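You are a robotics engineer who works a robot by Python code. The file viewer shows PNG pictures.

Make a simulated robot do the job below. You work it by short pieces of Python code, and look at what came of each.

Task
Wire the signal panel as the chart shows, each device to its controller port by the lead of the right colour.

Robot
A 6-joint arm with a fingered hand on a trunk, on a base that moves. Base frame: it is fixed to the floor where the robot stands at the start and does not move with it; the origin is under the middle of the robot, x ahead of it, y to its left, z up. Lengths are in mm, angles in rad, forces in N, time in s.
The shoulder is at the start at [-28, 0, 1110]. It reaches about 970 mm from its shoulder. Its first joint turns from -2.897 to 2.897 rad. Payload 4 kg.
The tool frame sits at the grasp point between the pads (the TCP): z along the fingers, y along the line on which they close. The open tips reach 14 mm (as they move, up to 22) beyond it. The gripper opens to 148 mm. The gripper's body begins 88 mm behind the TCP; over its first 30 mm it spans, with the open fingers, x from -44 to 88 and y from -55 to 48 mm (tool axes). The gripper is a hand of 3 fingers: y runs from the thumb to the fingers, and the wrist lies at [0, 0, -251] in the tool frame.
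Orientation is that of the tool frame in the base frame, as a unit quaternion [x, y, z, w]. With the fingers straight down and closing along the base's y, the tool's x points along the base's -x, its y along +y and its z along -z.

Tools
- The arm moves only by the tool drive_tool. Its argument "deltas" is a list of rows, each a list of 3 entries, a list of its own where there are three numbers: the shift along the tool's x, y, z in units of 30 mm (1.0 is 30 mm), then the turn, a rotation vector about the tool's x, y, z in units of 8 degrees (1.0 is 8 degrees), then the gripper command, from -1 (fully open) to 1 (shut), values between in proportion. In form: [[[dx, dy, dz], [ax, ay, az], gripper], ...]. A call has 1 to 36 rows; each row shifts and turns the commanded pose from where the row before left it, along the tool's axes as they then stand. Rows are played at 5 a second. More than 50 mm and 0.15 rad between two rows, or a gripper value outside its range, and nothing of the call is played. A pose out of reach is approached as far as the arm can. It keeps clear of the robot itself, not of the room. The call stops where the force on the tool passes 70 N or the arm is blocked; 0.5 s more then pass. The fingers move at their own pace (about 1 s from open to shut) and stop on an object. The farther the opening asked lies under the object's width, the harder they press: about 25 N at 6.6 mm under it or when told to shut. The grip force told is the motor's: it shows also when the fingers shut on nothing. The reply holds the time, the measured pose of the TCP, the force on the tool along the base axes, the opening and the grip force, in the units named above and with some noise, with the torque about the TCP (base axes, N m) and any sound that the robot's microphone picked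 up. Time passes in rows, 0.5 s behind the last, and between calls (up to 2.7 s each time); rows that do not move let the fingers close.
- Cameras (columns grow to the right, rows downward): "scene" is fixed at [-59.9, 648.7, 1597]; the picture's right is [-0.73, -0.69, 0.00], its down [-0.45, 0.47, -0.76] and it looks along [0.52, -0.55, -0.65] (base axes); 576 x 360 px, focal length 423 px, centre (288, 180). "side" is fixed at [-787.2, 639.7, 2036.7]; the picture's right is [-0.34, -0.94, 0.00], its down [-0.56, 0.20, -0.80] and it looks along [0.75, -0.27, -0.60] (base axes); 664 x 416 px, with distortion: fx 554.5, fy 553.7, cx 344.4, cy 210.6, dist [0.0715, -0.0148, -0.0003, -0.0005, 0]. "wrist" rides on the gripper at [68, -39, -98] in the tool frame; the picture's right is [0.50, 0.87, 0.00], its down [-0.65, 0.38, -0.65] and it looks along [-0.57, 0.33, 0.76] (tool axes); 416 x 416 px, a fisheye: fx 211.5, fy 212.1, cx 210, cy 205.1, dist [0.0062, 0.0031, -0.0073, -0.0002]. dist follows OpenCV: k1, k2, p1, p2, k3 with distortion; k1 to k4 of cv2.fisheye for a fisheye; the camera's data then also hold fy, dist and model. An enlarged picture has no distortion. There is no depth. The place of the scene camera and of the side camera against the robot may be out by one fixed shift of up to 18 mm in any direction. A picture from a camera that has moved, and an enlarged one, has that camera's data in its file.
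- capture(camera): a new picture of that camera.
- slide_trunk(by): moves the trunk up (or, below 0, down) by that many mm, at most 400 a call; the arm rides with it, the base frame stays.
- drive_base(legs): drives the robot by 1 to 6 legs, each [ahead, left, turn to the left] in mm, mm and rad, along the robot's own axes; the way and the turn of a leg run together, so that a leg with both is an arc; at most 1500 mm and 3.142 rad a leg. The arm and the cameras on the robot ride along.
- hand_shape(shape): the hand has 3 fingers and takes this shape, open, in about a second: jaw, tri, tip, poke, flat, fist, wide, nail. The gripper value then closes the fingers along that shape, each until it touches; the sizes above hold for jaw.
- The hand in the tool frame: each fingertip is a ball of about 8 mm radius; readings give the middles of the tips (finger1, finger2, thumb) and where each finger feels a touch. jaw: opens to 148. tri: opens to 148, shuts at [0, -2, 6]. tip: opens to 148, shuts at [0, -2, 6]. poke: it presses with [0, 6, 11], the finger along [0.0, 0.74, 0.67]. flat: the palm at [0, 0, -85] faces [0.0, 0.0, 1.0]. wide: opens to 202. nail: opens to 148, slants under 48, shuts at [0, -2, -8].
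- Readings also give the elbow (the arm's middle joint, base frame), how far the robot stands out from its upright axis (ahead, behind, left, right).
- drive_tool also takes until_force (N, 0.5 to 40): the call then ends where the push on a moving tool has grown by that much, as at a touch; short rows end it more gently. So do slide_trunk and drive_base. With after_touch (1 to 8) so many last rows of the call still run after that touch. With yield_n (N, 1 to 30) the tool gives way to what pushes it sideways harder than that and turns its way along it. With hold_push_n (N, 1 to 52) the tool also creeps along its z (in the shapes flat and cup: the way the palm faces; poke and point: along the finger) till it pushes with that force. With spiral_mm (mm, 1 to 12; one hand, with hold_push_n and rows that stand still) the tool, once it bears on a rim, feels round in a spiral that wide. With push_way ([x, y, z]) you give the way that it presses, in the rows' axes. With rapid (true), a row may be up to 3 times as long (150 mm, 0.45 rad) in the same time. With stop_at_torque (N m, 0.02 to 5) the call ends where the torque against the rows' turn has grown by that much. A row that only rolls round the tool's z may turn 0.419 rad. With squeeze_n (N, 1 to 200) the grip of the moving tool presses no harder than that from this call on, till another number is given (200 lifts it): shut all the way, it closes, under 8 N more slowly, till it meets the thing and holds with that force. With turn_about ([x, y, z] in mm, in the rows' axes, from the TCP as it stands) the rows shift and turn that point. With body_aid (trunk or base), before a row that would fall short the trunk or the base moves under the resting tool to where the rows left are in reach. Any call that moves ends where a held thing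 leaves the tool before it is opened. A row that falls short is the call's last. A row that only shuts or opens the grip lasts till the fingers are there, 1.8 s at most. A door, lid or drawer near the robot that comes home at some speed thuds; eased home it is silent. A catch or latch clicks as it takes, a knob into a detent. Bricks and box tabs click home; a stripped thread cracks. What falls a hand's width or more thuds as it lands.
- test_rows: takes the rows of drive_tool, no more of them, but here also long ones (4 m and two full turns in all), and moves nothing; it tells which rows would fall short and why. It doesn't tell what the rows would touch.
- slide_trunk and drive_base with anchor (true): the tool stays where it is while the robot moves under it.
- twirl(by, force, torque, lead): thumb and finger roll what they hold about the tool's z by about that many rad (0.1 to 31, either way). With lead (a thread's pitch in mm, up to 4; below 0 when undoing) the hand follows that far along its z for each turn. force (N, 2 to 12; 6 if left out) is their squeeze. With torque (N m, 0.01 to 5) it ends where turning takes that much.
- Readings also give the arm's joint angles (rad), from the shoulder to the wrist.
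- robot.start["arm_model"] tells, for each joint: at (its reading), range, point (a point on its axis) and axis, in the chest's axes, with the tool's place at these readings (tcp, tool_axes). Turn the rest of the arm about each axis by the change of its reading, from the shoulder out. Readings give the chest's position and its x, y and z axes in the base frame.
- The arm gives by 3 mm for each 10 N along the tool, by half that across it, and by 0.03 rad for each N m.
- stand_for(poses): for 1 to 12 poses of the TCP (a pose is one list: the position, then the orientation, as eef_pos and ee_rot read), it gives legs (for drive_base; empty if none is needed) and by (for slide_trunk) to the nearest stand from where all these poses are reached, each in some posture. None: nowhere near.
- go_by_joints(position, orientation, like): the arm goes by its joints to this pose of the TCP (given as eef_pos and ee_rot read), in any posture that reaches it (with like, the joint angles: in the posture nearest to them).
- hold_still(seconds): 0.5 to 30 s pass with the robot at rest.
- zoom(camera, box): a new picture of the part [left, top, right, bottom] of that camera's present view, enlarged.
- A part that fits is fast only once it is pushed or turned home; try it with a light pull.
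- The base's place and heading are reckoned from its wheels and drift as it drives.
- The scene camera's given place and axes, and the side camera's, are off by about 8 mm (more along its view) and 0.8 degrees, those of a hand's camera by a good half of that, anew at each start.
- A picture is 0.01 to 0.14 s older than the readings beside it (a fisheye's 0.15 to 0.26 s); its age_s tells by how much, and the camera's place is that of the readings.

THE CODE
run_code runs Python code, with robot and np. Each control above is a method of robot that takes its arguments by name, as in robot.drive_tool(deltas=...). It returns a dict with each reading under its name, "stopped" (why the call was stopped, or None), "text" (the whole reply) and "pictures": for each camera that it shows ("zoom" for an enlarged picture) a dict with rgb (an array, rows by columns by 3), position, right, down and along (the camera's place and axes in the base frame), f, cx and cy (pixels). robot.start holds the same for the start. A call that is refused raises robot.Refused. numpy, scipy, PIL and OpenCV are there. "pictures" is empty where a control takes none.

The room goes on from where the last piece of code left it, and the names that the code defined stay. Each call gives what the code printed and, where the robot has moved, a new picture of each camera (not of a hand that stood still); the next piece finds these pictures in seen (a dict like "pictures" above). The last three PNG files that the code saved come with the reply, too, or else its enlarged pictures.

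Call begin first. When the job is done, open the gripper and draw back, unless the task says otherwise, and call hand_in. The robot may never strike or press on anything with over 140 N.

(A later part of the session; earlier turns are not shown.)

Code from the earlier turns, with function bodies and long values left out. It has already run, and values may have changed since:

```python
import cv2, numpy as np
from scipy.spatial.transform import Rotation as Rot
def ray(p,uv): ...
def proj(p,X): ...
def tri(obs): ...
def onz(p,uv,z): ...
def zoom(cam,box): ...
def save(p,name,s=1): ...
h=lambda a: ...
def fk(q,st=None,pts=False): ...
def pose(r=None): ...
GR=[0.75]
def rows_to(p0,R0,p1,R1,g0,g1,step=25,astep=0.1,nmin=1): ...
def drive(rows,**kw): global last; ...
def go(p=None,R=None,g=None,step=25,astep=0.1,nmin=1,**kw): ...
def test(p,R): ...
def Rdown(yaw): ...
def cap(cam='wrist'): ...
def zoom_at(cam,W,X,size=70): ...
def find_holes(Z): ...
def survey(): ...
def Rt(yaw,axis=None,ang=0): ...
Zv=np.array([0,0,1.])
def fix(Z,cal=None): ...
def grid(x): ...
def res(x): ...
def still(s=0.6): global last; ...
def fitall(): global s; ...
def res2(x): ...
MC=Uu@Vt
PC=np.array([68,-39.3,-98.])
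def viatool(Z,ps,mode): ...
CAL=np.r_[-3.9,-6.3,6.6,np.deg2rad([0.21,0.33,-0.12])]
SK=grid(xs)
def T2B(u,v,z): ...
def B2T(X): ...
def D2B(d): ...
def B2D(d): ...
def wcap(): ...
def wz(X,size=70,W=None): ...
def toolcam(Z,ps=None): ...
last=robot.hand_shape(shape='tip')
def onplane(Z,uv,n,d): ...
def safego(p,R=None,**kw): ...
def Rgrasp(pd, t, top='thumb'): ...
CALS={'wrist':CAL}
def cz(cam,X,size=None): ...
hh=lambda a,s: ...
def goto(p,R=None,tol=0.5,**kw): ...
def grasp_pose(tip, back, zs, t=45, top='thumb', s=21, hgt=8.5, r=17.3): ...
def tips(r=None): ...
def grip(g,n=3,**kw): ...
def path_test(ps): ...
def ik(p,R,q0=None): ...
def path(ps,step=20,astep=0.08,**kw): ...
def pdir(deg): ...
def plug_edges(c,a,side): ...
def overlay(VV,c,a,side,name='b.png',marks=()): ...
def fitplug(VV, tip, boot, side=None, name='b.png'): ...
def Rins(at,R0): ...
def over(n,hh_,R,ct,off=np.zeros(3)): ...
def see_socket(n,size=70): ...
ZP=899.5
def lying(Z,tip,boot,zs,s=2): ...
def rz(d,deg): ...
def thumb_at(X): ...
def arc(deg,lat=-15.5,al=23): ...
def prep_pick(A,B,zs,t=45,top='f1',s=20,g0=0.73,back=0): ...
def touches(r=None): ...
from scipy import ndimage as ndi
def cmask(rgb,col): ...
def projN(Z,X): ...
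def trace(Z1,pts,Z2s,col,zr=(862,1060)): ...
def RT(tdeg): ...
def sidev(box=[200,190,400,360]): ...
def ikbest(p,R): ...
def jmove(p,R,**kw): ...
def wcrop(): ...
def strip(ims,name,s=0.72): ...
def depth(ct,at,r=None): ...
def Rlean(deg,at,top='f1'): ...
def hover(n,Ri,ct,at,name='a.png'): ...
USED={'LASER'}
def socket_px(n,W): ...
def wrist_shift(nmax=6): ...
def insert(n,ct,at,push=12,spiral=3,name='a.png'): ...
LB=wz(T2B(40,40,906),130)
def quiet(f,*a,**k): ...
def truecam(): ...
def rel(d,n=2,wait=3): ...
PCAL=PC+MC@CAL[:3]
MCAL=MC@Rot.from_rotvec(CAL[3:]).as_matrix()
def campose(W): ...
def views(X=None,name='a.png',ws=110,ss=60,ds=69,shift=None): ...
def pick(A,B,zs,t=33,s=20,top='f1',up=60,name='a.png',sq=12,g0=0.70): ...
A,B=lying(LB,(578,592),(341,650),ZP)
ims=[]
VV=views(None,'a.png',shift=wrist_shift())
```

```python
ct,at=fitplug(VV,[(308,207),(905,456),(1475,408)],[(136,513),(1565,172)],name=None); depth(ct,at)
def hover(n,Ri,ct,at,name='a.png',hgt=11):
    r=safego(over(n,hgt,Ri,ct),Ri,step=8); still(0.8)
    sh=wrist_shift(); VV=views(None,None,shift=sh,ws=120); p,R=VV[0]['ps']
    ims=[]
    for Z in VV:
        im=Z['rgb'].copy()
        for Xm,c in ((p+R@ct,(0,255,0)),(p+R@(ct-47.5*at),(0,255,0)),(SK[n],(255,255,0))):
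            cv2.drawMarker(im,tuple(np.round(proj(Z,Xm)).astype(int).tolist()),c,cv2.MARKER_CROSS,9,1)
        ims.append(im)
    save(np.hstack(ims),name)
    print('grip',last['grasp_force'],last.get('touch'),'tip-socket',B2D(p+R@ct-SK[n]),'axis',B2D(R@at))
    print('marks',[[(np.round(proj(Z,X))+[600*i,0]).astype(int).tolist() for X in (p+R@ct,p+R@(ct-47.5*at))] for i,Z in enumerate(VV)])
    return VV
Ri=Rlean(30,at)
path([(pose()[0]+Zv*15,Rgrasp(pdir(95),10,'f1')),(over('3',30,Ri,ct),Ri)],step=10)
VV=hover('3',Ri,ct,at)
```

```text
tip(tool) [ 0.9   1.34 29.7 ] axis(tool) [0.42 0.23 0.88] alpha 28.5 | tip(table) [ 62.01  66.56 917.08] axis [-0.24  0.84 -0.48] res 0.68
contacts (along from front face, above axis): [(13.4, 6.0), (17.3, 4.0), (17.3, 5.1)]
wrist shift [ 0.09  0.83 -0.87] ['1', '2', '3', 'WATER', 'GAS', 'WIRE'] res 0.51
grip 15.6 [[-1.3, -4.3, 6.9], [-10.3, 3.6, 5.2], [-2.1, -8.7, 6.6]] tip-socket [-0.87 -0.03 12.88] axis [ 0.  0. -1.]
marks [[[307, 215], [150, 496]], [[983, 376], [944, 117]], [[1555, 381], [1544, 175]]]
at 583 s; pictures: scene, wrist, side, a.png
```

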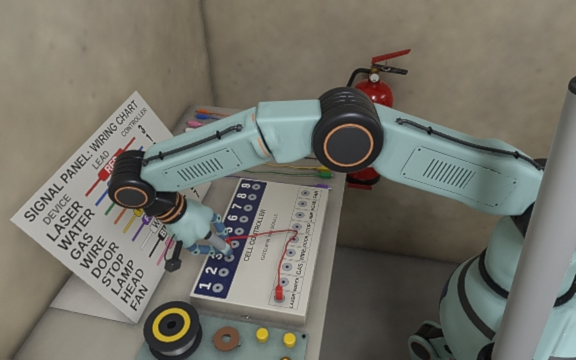

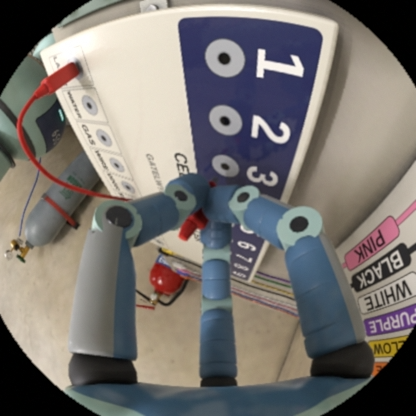

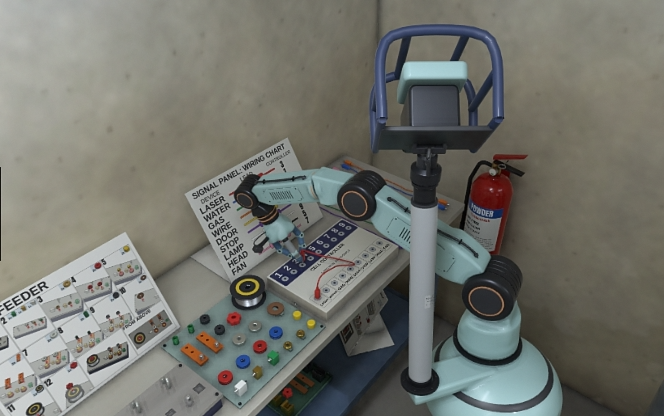

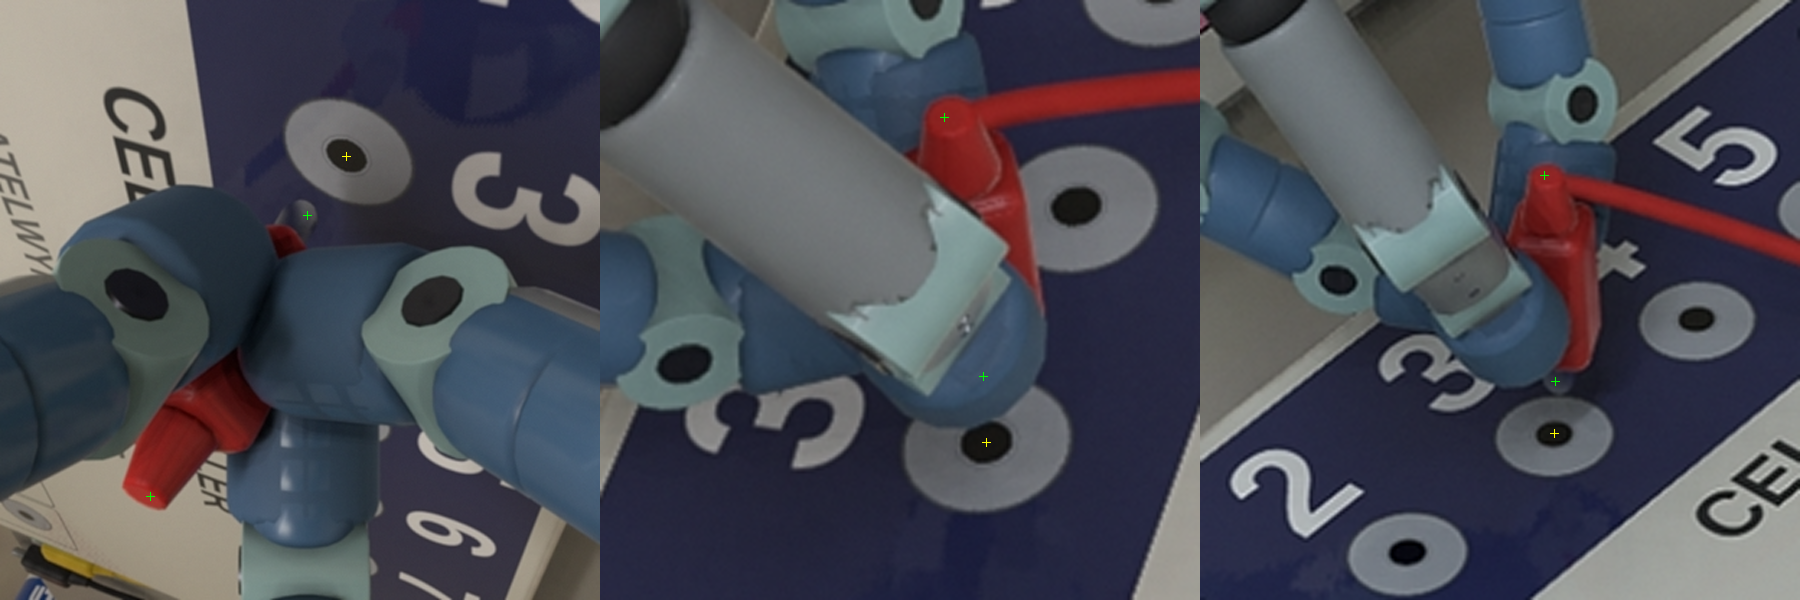

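```python
def relmove(d,Rn=None,about=None,step=2,wait=0,g=None,**kw):
    # open-loop: shift by d (base), turn to Rn about the tool-frame point 'about'
    p0,R0=pose(); Rn=R0 if Rn is None else Rn@R0
    p1=p0+d+((R0-Rn)@about if about is not None else 0); g=GR[0] if g is None else g
    return drive(rows_to(p0,R0,p1,Rn,GR[0],g,step,0.04)+[[[0,0,0],[0,0,0],g]]*wait,**kw)
def aim(n,VV,ct,at,hgt=1.5):
    p,R=VV[0]['ps']; dR=Rins(at,R)@R.T
    d=SK[n]+Zv*(2.5+hgt)-(p+R@ct)
    relmove(d*[1,1,0.4],dR,ct,step=3); relmove(d*[0,0,0.6],step=3,wait=2)
    W=wcap(); W['position']=W['position']+wrist_shift(); p,R=campose(W); e=p+R@ct-SK[n]; print('tip-socket',B2D(e))
    if np.linalg.norm(e[:2])>0.5: relmove(-e*[1,1,0],wait=2)
    return e[2]-2.5
def enter(n,ct,at,hgt,dep=11.5,f=3,name='a.png'):
    a=wcrop()
    r=relmove(-Zv*(hgt+dep),step=0.7,until_force=f); hd=r.get('heard')
    r=still(0.6); sh=wrist_shift(); VV=views(None,None,shift=sh); p,R=VV[0]['ps']
    print('tip-socket',B2D(p+R@ct-SK[n]),'force',B2D(np.array(r['mean force'])),hd,r.get('heard'),r['grasp_force'],r.get('touch'))
    save(np.hstack([cv2.resize(a,(600,600))]+[Z['rgb'] for Z in VV]),name,0.8)
    return VV
ct,at=fitplug(VV,[(298,217),(1559,380)],[(144,497),(950,112),(1547,173)],name=None); depth(ct,at)
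hg=aim('3',VV,ct,at)
VV=enter('3',ct,at,hg)
```

```text
tip(tool) [ 0.01  0.42 29.77] axis(tool) [0.41 0.22 0.88] alpha 28.0 | tip(table) [ 60.84  76.23 912.78] axis [-0.01  0.   -1.  ] res 0.28
contacts (along from front face, above axis): [(14.3, 7.6), (17.8, 5.1), (15.9, 5.2)]
wrist shift [-0.67  0.64 -0.35] ['1', '2', 'WATER', 'GAS', 'WIRE', 'DOOR'] res 0.22
tip-socket [-0.17  0.36  4.04]
STOPPED: stopped in row 10: the force on the tool changed by as much as was asked; the commanded pose now lies on the row's line, as far along as the tool got
wrist shift [1.05 0.74 1.32] ['1', '2', 'WATER', 'GAS', 'WIRE', 'DOOR'] res 0.4
tip-socket [ 0.13  0.45 -0.2 ] force [ 0.1  -0.19 -0.02] None None 15.9 [[-2.7, -4.4, 7.0], [-10.3, 3.3, 5.9], [-2.4, -9.0, 6.1]]
at 588 s; pictures: scene, wrist, side, a.png
```

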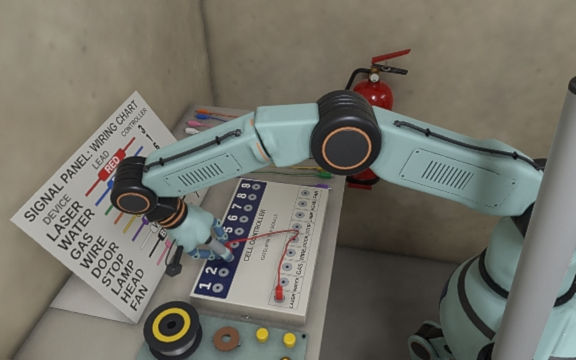

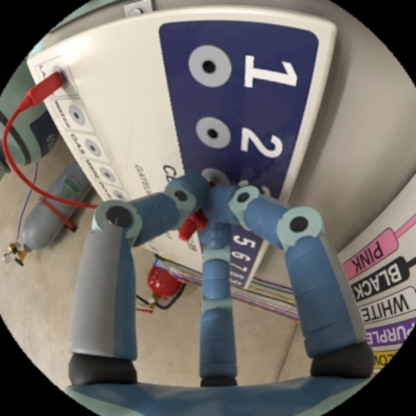

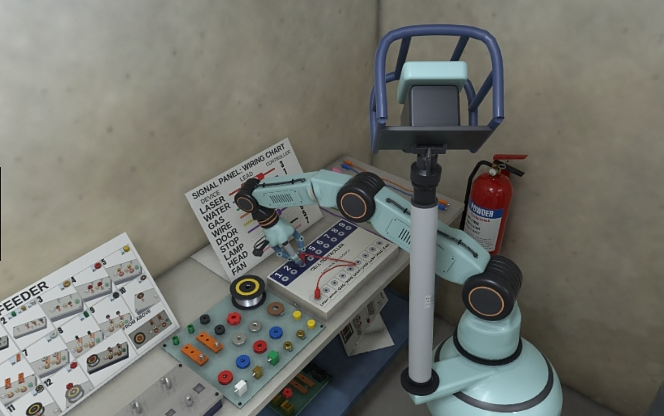

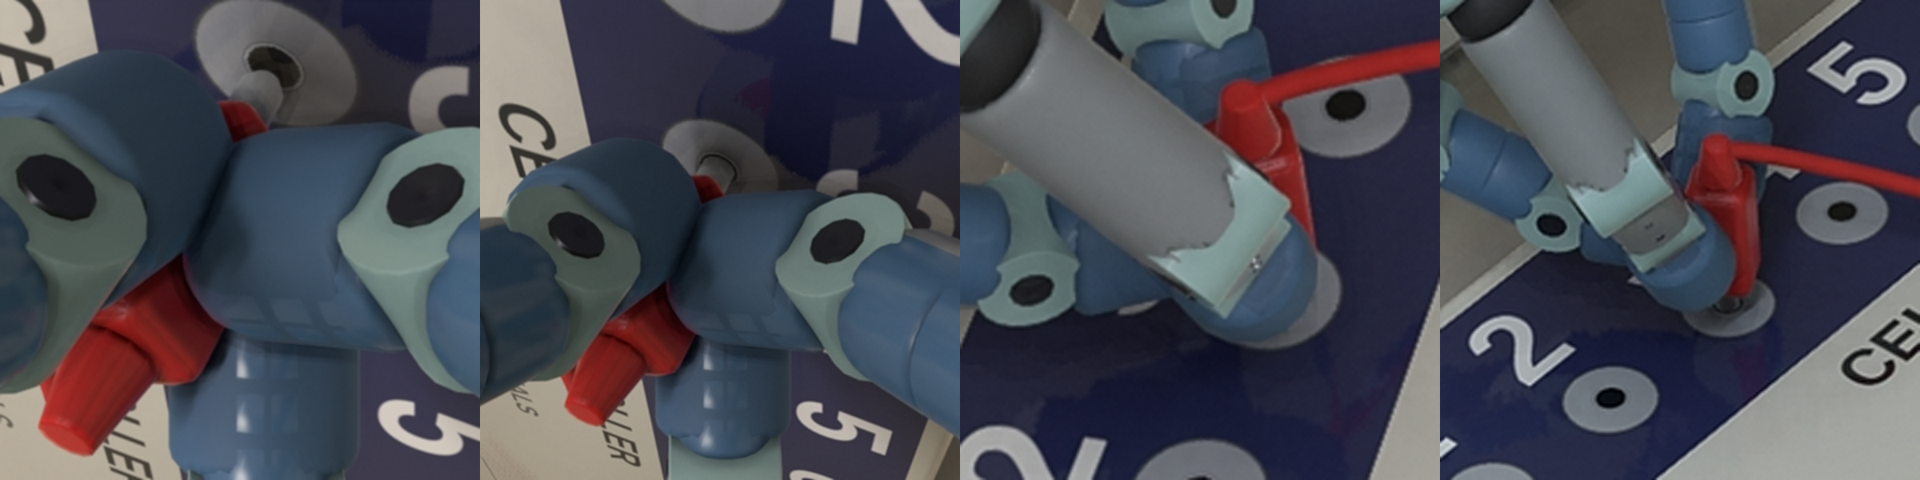

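```python
def probe(n,ct,fmax=6,step=0.7,N=16):
    z0=pose()[0][2]
    for i in range(N):
        r=relmove(-Zv*step,wait=3); F=B2D(np.array(r['mean force']))
        print(i,round(r['eef_pos'][2]-z0,1),F,r.get('heard'),r['grasp_force'],r.get('touch'))
        if F[2]>fmax or r['stopped'] or r.get('heard'): break
probe('3',ct)
sh=wrist_shift(); VV=views(None,'a.png',shift=sh); p,R=VV[0]['ps']; print(B2D(p+R@ct-SK['3']))
```

```text
0 -0.2 [ 0.34 -0.25  2.21] None 15.6 [[-2.7, -3.3, 7.1], [-10.8, 2.7, 5.9], [-1.8, -8.8, 5.8]]
1 -0.3 [ 0.62 -0.11  2.69] None 15.9 [[-3.2, -4.1, 7.6], [-9.7, 2.7, 6.1], [-1.6, -8.7, 6.3]]
2 0.1 [ 0.83 -0.11  3.56] None 15.9 [[-3.1, -3.9, 6.2], [-10.0, 2.7, 6.7], [-1.2, -9.4, 6.0]]
3 0.1 [ 0.91 -0.13  3.85] None 16.3 [[-3.2, -3.9, 7.0], [-10.0, 2.5, 6.1], [-2.0, -9.0, 6.2]]
4 -0.2 [0.67 0.   5.09] None 16.4 [[-2.7, -3.9, 5.8], [-10.1, 3.1, 6.1], [-2.0, -9.1, 6.4]]
5 -1.8 [0.95 0.27 5.99] None 15.9 [[-3.4, -4.3, 5.8], [-10.9, 3.0, 5.9], [-2.3, -8.7, 6.1]]
6 -1.8 [0.69 0.01 5.79] None 15.6 [[-2.9, -4.3, 6.2], [-9.6, 3.8, 4.7], [-2.2, -9.1, 6.1]]
7 -2.3 [0.59 0.43 7.32] None 15.4 [[-3.8, -3.6, 5.2], [-9.7, 2.8, 6.3], [-2.1, -8.6, 5.8]]
wrist shift [-0.19  1.   -1.59] ['1', '2', 'WATER', 'GAS', 'WIRE'] res 0.33
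[ 0.67  0.63 -3.38]
at 599 s; pictures: scene, wrist, side, a.png
```

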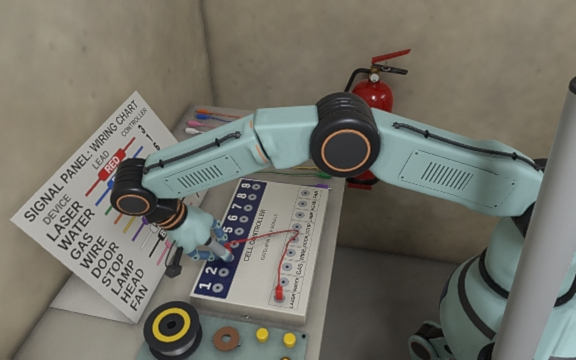

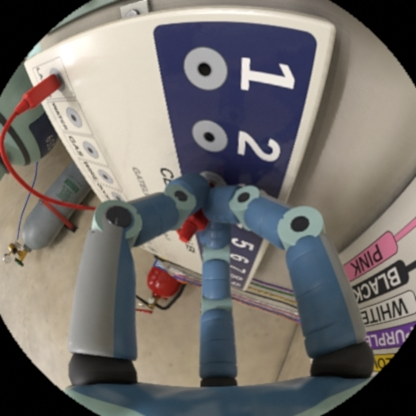

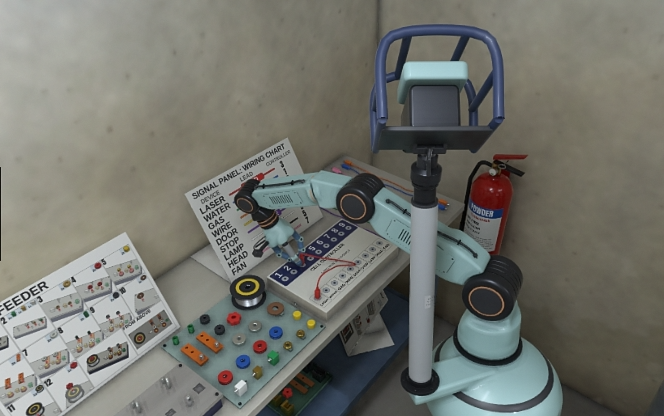

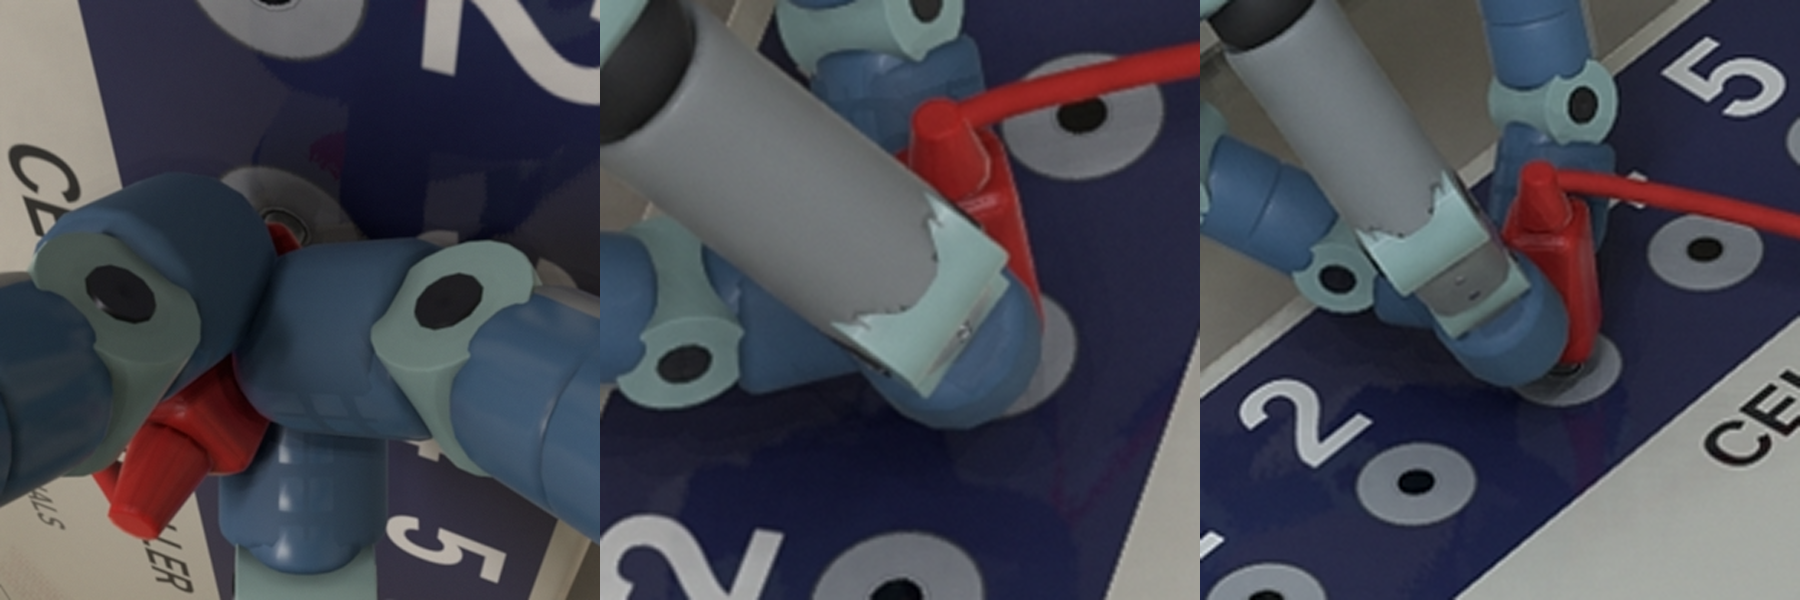

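```python
probe('3',ct,fmax=14)
sh=wrist_shift(); VV=views(None,'a.png',shift=sh); p,R=VV[0]['ps']; print(B2D(p+R@ct-SK['3']))
```

```text
0 0.0 [0.45 0.73 7.49] None 15.7 [[-4.2, -4.2, 4.9], [-10.2, 2.9, 6.4], [-1.7, -9.8, 6.0]]
1 -0.8 [0.88 0.29 8.87] None 15.7 [[-3.8, -3.3, 4.6], [-9.7, 2.9, 5.9], [-2.2, -8.5, 6.2]]
2 -1.1 [0.98 0.82 9.74] None 16.0 [[-3.8, -2.9, 3.8], [-10.0, 3.0, 6.1], [-2.4, -9.3, 6.3]]
3 -1.2 [ 1.32  0.41 10.22] None 15.7 [[-4.2, -4.1, 5.3], [-10.2, 3.3, 6.5], [-1.4, -9.2, 7.1]]
4 -2.7 [ 0.85  1.27 11.38] None 15.6 [[-4.3, -3.2, 4.4], [-9.6, 3.1, 5.6], [-1.8, -9.0, 5.5]]
5 -2.7 [ 1.    1.13 11.35] None 15.7 [[-3.8, -3.3, 5.3], [-10.0, 2.7, 5.5], [-2.0, -8.9, 5.4]]
6 -5.3 [0.37 1.17 8.75] snap 16.4 [[-3.4, -2.9, 3.9], [-10.6, 2.6, 6.0], [-1.9, -9.3, 5.3]]
wrist shift [-0.35  1.81 -0.88] ['1', '2', 'WATER', 'GAS', 'WIRE'] res 0.17
[ 0.94  0.55 -8.07]
at 608 s; pictures: scene, wrist, side, a.png
```

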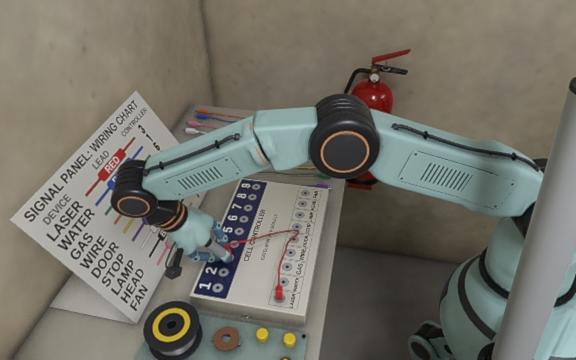

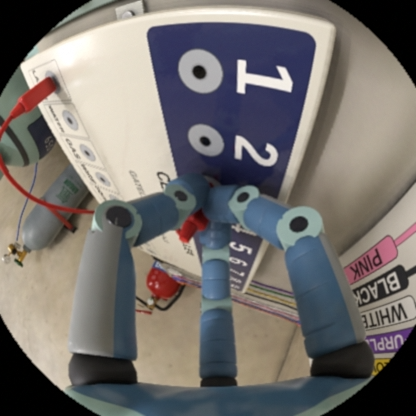

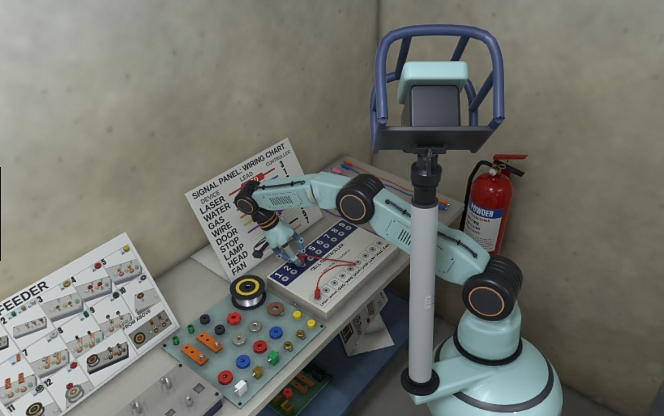

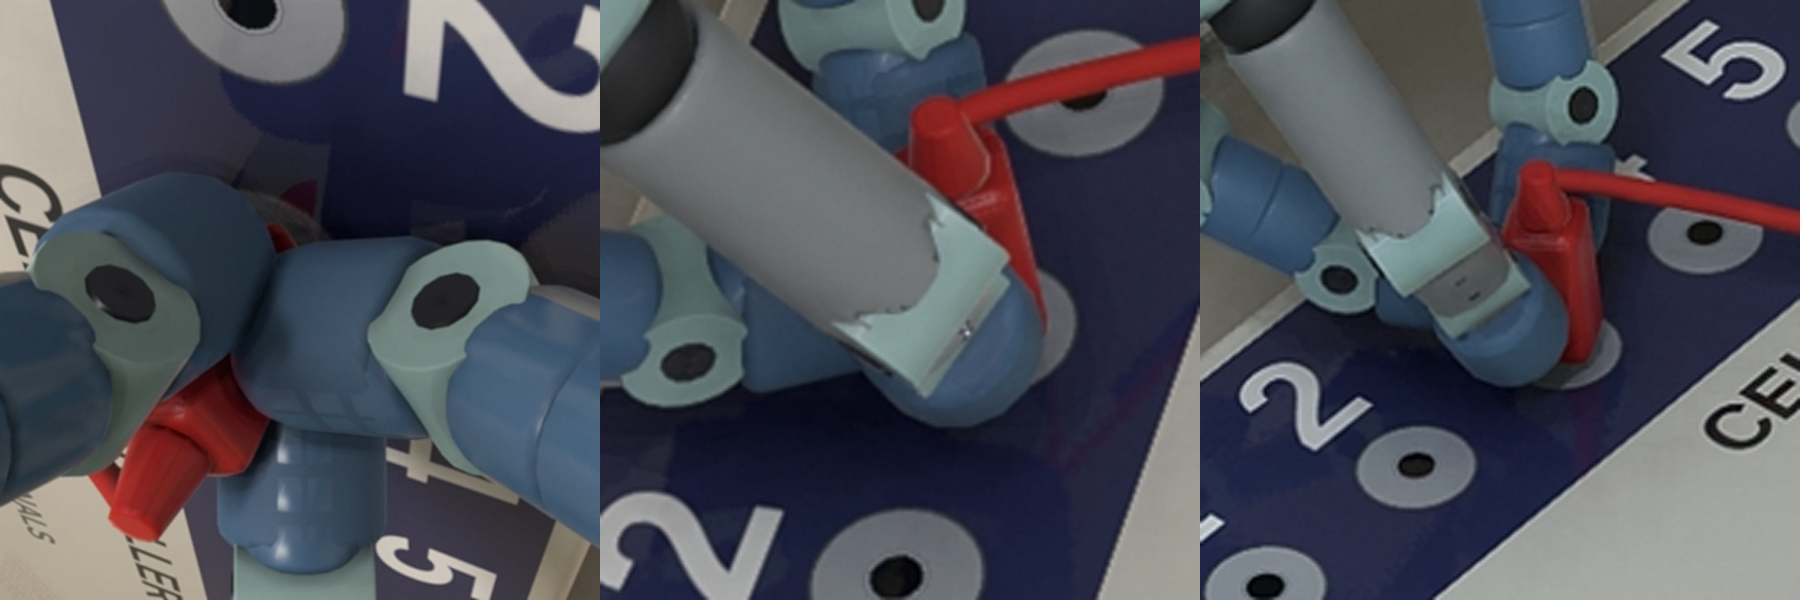

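```python
USED.add('3')
def release(up=60):
    F=last.get('mean force',[0,0,0])[2]
    if F>3: r=relmove(Zv*min((F-2)*0.4,3.5),step=1,wait=2); print('eased',r['mean force'],r.get('heard'))
    r=drive([[[0,0,0],[0,0,0],0.7]]*4); print(r['grasp_force'],r['fingertips'],r.get('touch'),r['mean force'],r.get('heard'))
    r=relmove(Zv*7,step=2,g=0.66,until_force=3.5); print(r.get('touch'),r.get('heard'))
    r=drive([[[0,0,0],[0,0,0],0.6]]*3)
    r=relmove(Zv*up,step=6,until_force=3); print(r.get('touch'),r.get('heard'))
def overview(v=60,u=0,z=1080,name='a.png'):
    jmove(T2B(u,v,z),Rdown(92.5),astep=0.12); drive([[[0,0,0],[0,0,0],-1]]*5)
    W=wcap(); Z=fix(zoom('wrist',[88,20,338,270])); D=fix(zoom('side',[255,195,415,335]),CALS['side'])
    save(np.hstack([cv2.resize(Z['rgb'],(832,832),interpolation=cv2.INTER_CUBIC),cv2.resize(D['rgb'][:,70:590],(1040,832),interpolation=cv2.INTER_CUBIC)]),name)
    return Z,D
release(); relmove(Zv*50,step=15)
OZ,OD=overview()
```

```text
eased [0.16, -0.19, 3.96] None
0.1 [[15.4, 8.9, 4.9], [-17.0, 9.5, 6.1], [-0.2, -18.8, 5.7]] [[18.6, 10.0, 11.6], None, None] [-0.22, -0.14, 1.18] None
[[23.6, 9.7, 15.5], None, None] None
None None
at 624 s; pictures: scene, wrist, side, a.png
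```

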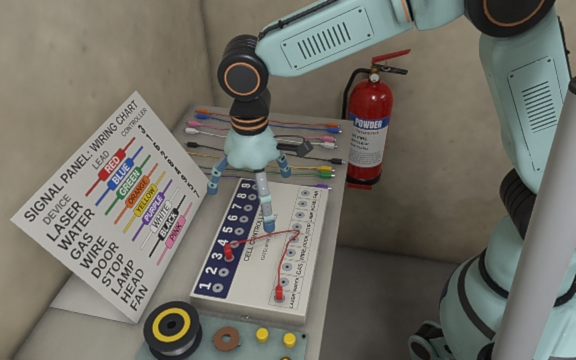

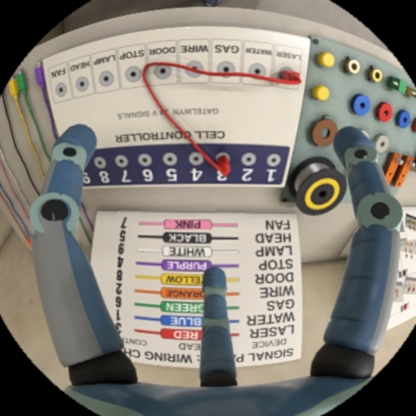

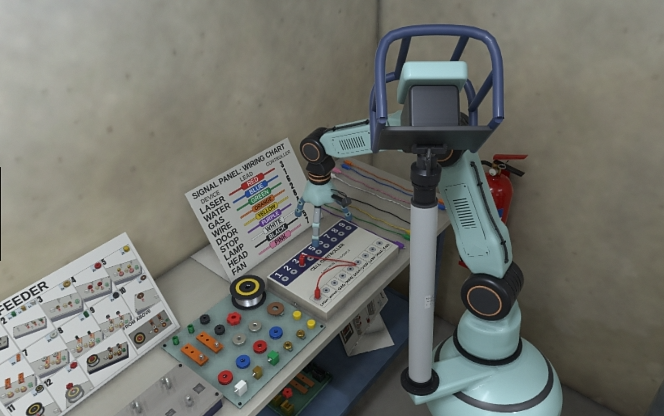

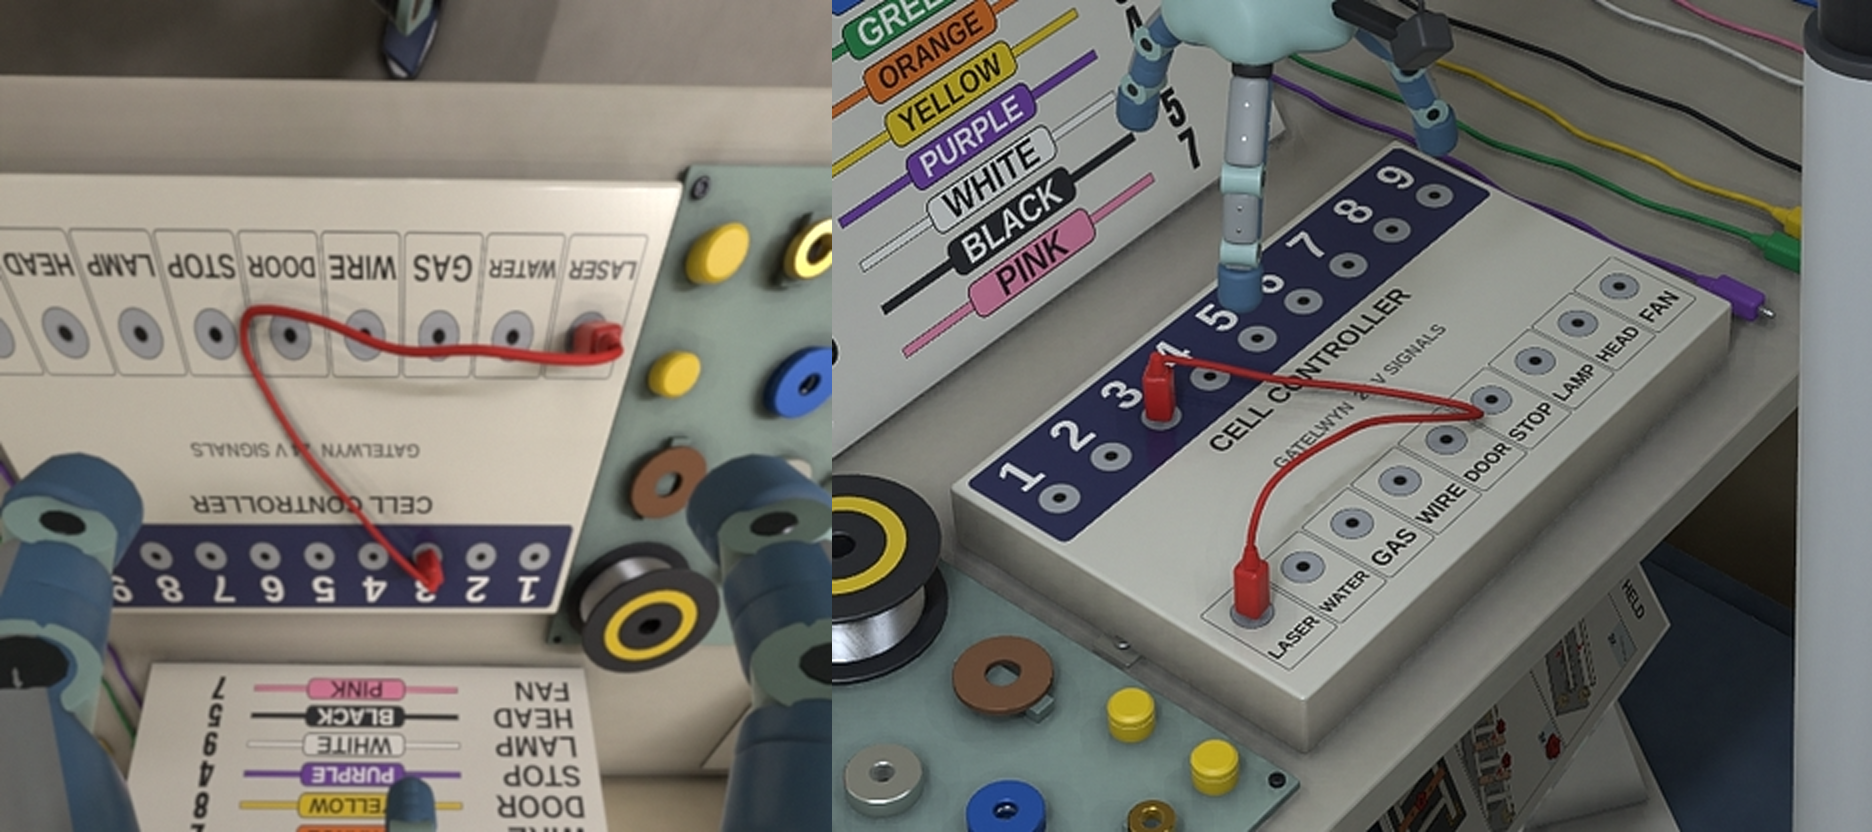

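```python
pts=[(600,360),(540,356),(480,350),(420,351),(370,341),(320,321),(270,310),(245,335),(262,385),(295,448),(335,500),(380,545),(420,582)]
CP=trace(OZ,[h(q) for q in pts],[OD],'red',zr=(900,1000))
print(np.cumsum(np.linalg.norm(np.diff(CP,axis=0),axis=1)))
for n,d in [('WATER',180),('GAS',180),('DOOR',180),('LAMP',180),('GAS',200),('GAS',160),('GAS',0),('2',0),('5',0),('7',0)]:
    Ri=Rlean(d,at); print(n,d,*ikbest(over(n,-10,Ri,ct),Ri))
```

```text
[299.75 179.75] [-55.49 153.61 921.5 ] -2.9
[269.75 177.75] [-61.32 110.75 969.  ] -1.9
[239.75 174.75] [-65.27  82.87 995.  ] -2.0
[209.75 175.25] [-63.48  63.35 979.  ] -1.9
[184.75 170.25] [-63.91  43.29 945.  ] -2.0
[159.75 160.25] [-70.64  23.04 947.5 ] -2.0
[134.75 154.75] [-73.3  -3.6 919. ] -2.1
[122.25 167.25] [-62.83 -22.44 901.  ] -3.0
[130.75 192.25] [-41.19 -18.16 901.5 ] -2.0
[147.25 223.75] [ -9.11  -5.63 900.  ] -1.5
[167.25 249.75] [ 20.53  15.64 903.5 ] -1.9
[189.75 272.25] [ 43.82  43.97 918.5 ] -1.9
[209.75 290.75] [ 70.23  70.53 920.  ] -5.4
[ 64.24 102.57 127.87 167.35 188.84 227.94 256.01 278.08 312.55 349.2  388.82 426.31]
WATER 180 [-0.86  0.24  0.    2.45 -2.11  0.25  0.23] 0.0
GAS 180 [-0.74  0.22  0.    2.48 -2.35  0.21  0.37] 0.0
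DOOR 180 [-0.48  0.19  0.    2.49  0.03 -0.15 -2.23] 0.0
LAMP 180 [-0.24  0.2   0.    2.44 -0.95 -0.17 -1.46] 0.0
GAS 200 [-0.59  0.21  0.    2.46 -0.72 -0.14 -1.71] 0.0
GAS 160 [-0.87  0.25  0.    2.43 -1.72  0.38  0.18] 0.0
GAS 0 [-0.68  0.67  0.    1.55 -0.05  1.3   1.2 ] 0.0
2 0 [-0.71  1.06  0.    0.75 -0.03  1.71  1.21] 0.0
5 0 [-0.55  1.01  0.    0.81 -0.09  1.68  1.05] 0.0
7 0 [-0.44  1.04  0.    0.75 -0.13  1.71  0.94] 0.0
at 624 s; pictures: none, as the robot has not moved
```

```python
def cage(u,v,z,tdeg,g0=0.3,up=70):
    drive([[[0,0,0],[0,0,0],g0]]*5)
    jmove(T2B(u,v,z+up),RT(tdeg),astep=0.12)
    r=go(T2B(u,v,z),step=6,until_force=3)
    a=cap()['rgb']
    r=drive([[[0,0,0],[0,0,0],g] for g in [0.5,0.65,0.8,1,1,1,1]],squeeze_n=8); print(r['fingertips'],r.get('touch'),r['grasp_force'])
    return a
a=cage(-64,52,938,90,up=90)
r=path([(T2B(-50,45,1010),RT(110))],step=8,until_force=2.5); b=cap()['rgb']; c=sidev([230,150,430,340])
save(np.hstack([a[:415],b[:415],c]),'a.png',1.2)
```

```text
[[6.3, 4.2, 7.7], [-6.0, 3.5, 8.2], [-0.2, -5.8, 6.7]] None 7.8
at 640 s; pictures: scene, wrist, side, a.png
```

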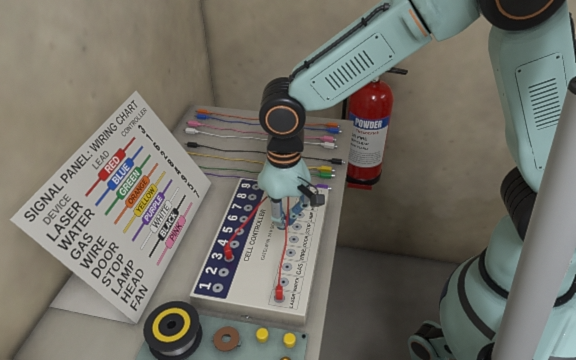

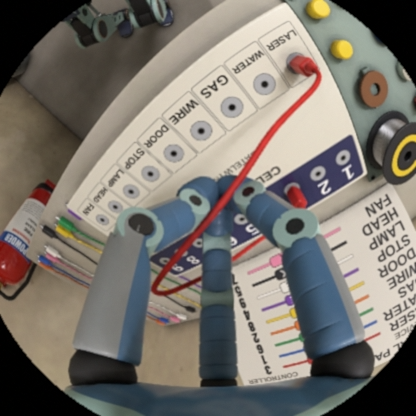

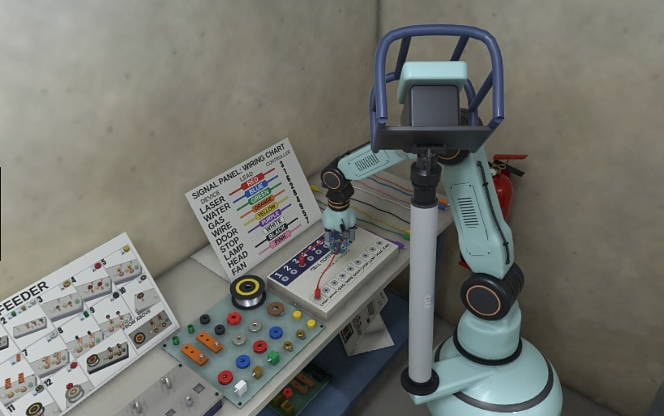

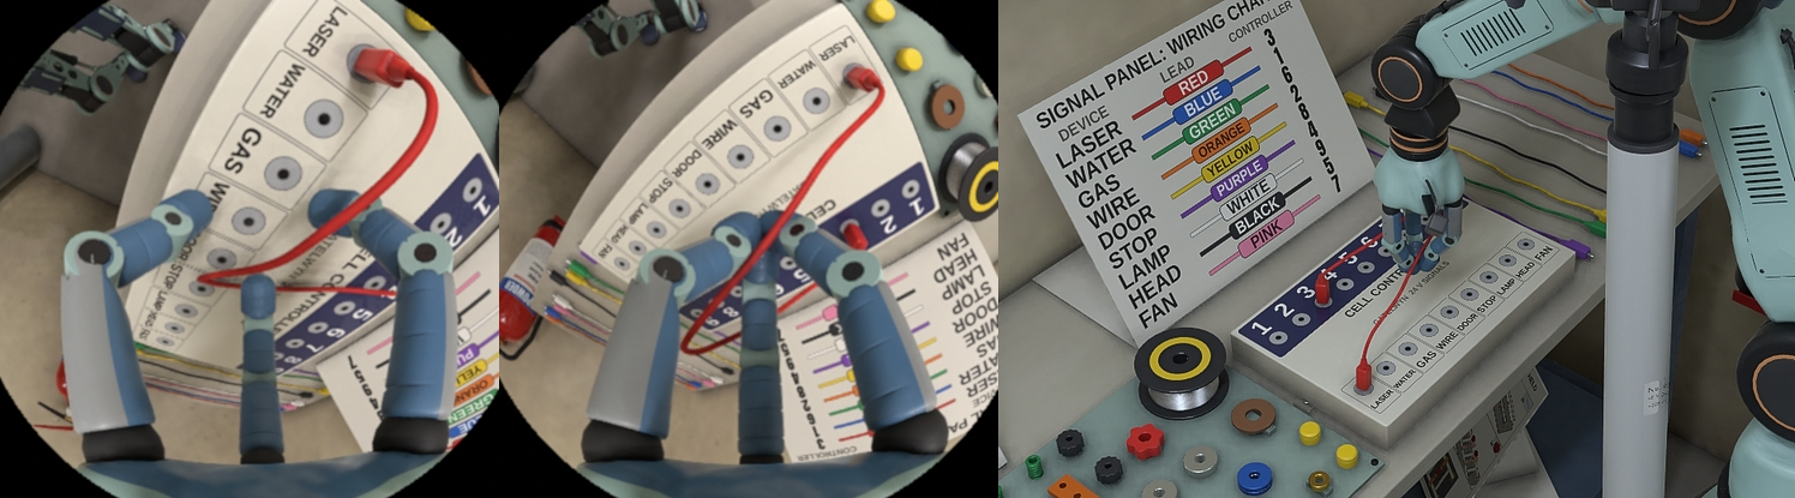

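```python
r=path([(T2B(-25,70,1075),RT(130)),(T2B(-10,140,1095),RT(149)),(T2B(-20,225,1045),RT(149))],step=7,until_force=2.5); a=sidev([200,150,400,360]); print(B2T(r['eef_pos']),r['wrist_force'])
r=path([(T2B(-30,262,985),RT(149)),(T2B(-35,265,945),RT(149))],step=7,until_force=2.5); b=sidev([200,150,400,360]); print(B2T(r['eef_pos']),r['wrist_force'])
save(np.hstack([a,b,cap()['rgb'][:415]]),'a.png',1.1)
```

```text
[ -19.64  226.26 1046.  ] [0.6, -0.7, -0.4]
[-34.93 264.02 946.7 ] [0.0, -0.6, 0.0]
at 657 s; pictures: scene, wrist, side, a.png
```

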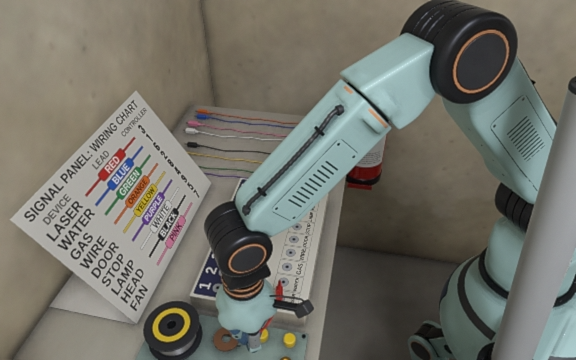

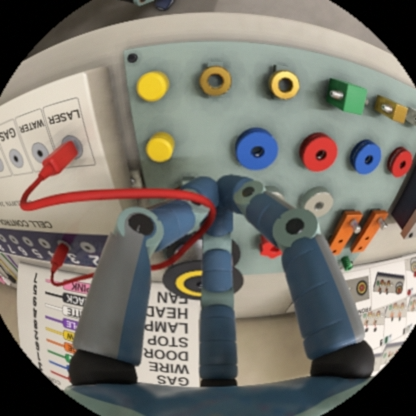

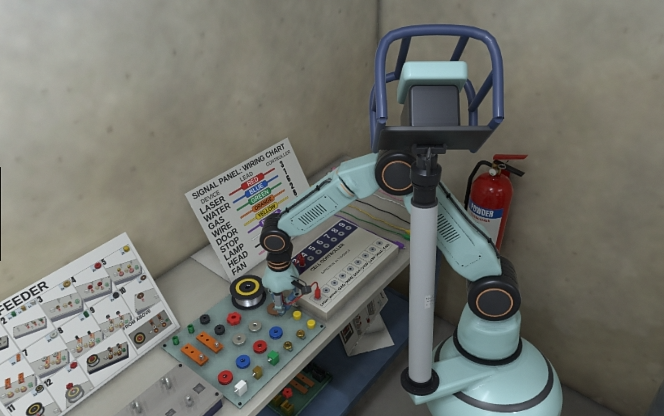

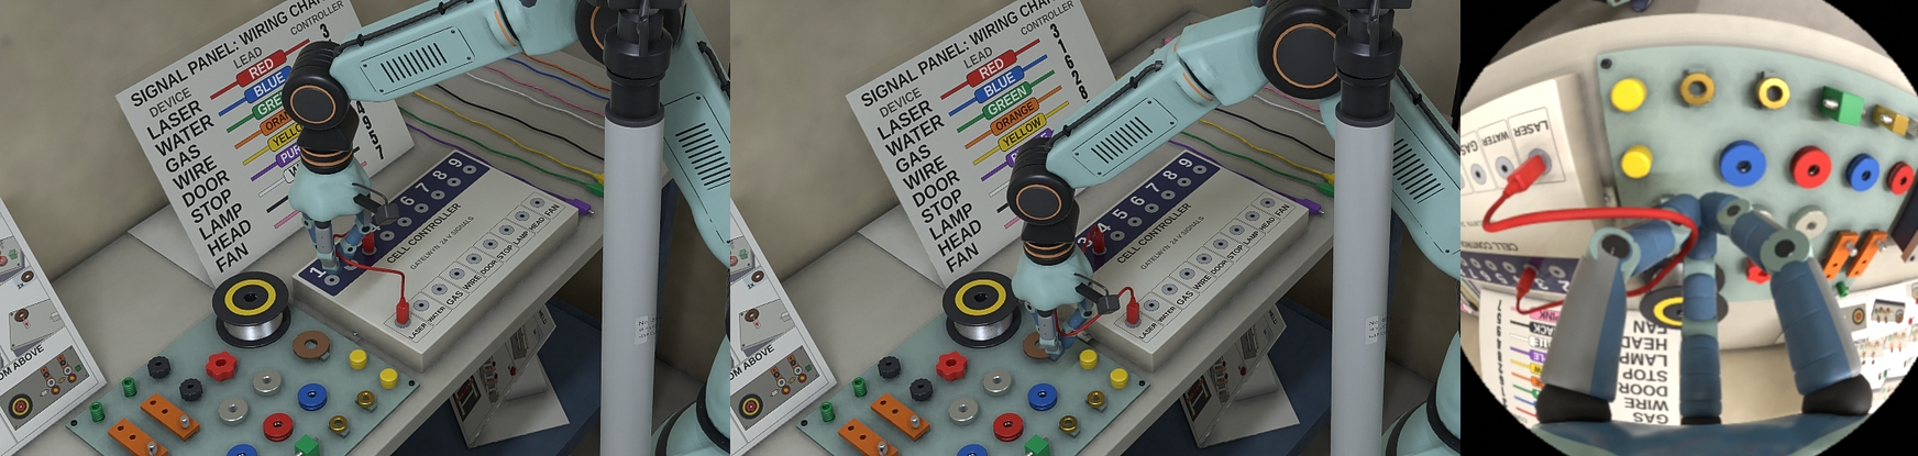

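```python
drive([[[0,0,0],[0,0,0],0.1]]*5)
r=relmove(D2B([0,-10,90]),step=8,until_force=2.5); still(1)
OZ,OD=overview(v=110)
```

```text
STOPPED: stopped in row 12: the force on the tool changed by as much as was asked; the commanded pose now lies on the row's line, as far along as the tool got
at 670 s; pictures: scene, wrist, side, a.png
```

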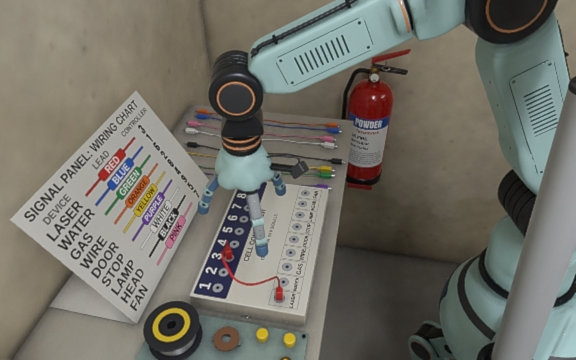

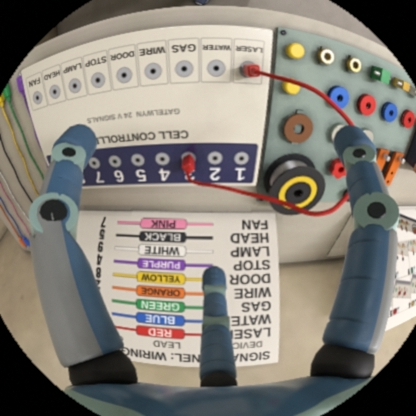

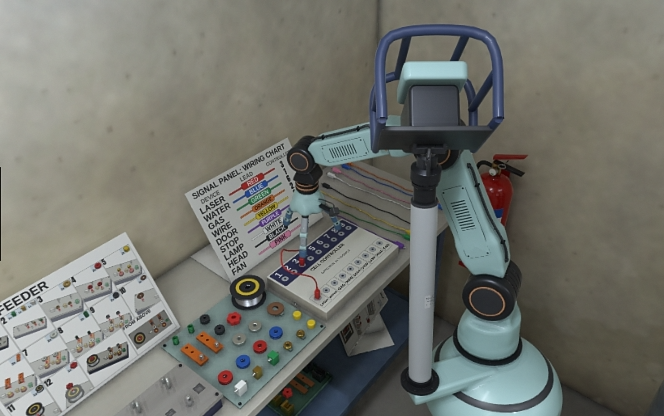

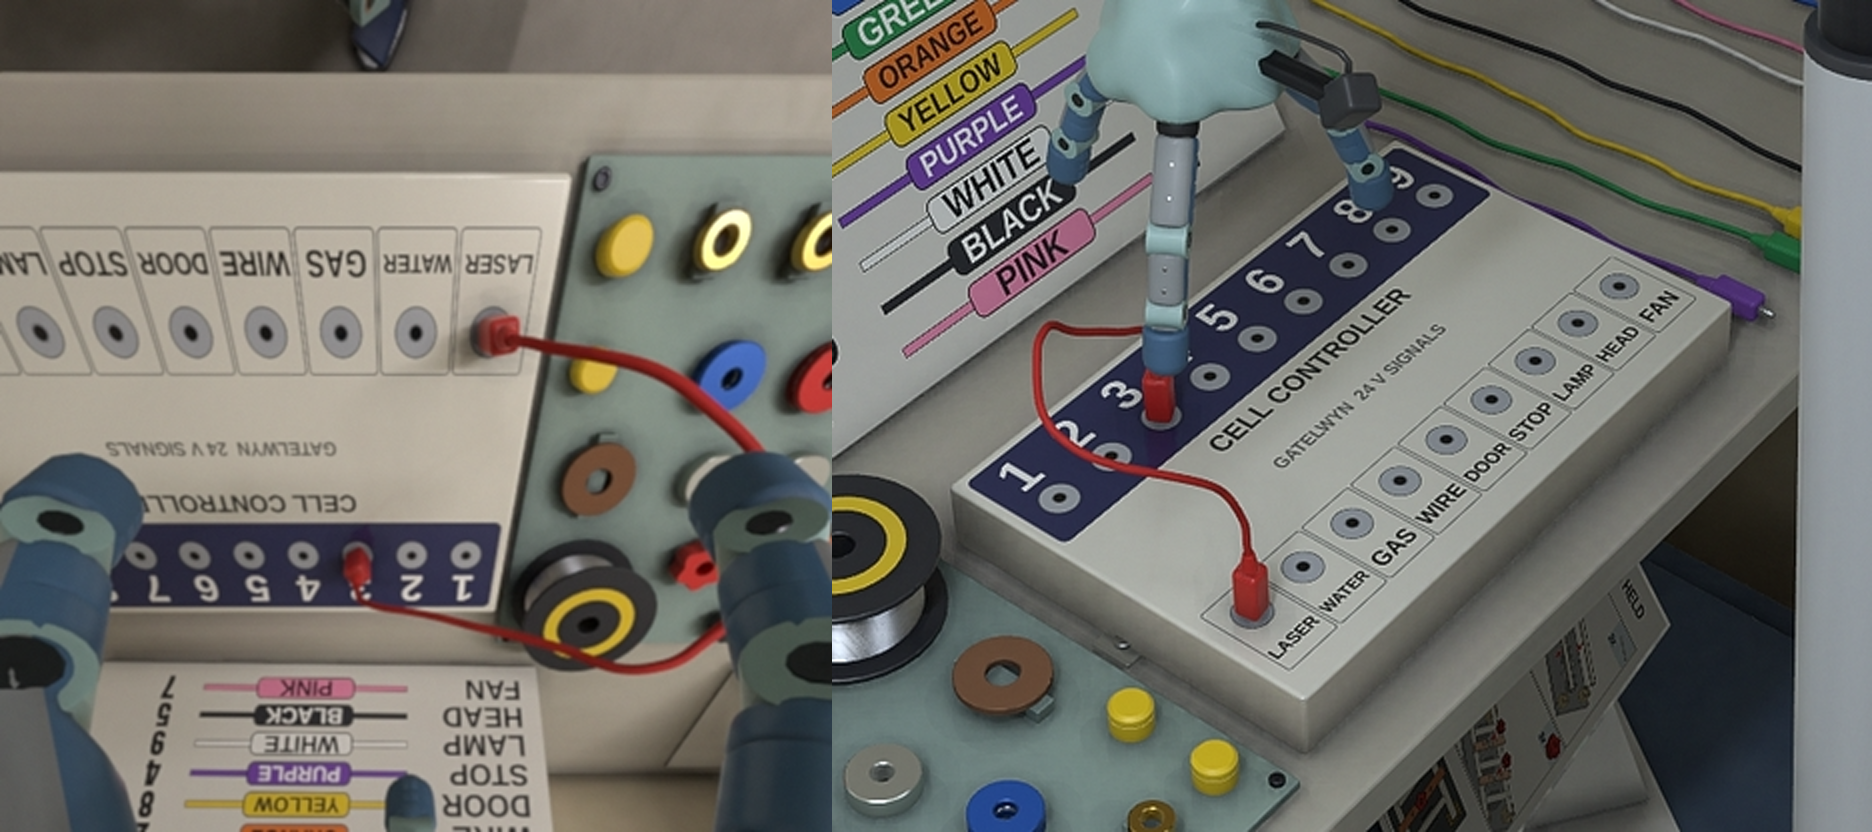

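```python
def trace2(ZA,ZB,col,zr=(895,1120),n=25):
    # automatic: skeleton points of ZA matched on ZB
    m=cmask(ZA['rgb'],col); D=ndi.distance_transform_edt(m); pk=(D>=ndi.maximum_filter(D,3))&(D>0.9)
    ys,xs=np.nonzero(pk); P=np.c_[xs,ys].astype(float); sel=[]
    for q in P:
        if all(np.linalg.norm(q-s_)>n for s_ in sel): sel.append(q)
    return trace(ZA,sel,ZB,col,zr)
jmove(T2B(0,170,1150),Rdown(92.5),until_force=3); still()
Tw=fix(zoom('wrist',[110,40,330,260])); Td=fix(zoom('side',[255,225,365,325]),CALS['side'])
CP=trace2(Td,[Tw],'red',n=35)
save(np.hstack([Tw['rgb'][:415],Td['rgb']]),'a.png',1.6)
```

```text
[220. 102.] [ -16.71  227.76 1107.  ] -8.1
[282. 105.] [ -46.36  203.58 1104.  ] -2.8
[214. 137.] [   5.9   213.79 1055.5 ] -3.4
[296. 143.] [ 66.41  74.78 918.  ] -6.1
[223. 171.] [ -13.04  226.53 1046.  ] -2.7
[253. 193.] [ -65.28  253.11 1077.  ] -8.2
[287. 203.] [ -47.35  205.44 1022.5 ] -2.8
[322. 210.] [ -59.23  185.65 1008.5 ] -2.8
[352. 230.] [-61.7  160.08 972.5 ] -2.9
[360. 265.] [-61.64 153.27 934.5 ] -7.2
[ 24. 367.] [ 78.61 335.3  895.5 ] -8.5
[574. 390.] [-221.04  124.52  895.  ] 50.0
[537. 413.] [-213.69  155.54  895.  ] 50.0
at 675 s; pictures: scene, wrist, side, a.png
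```

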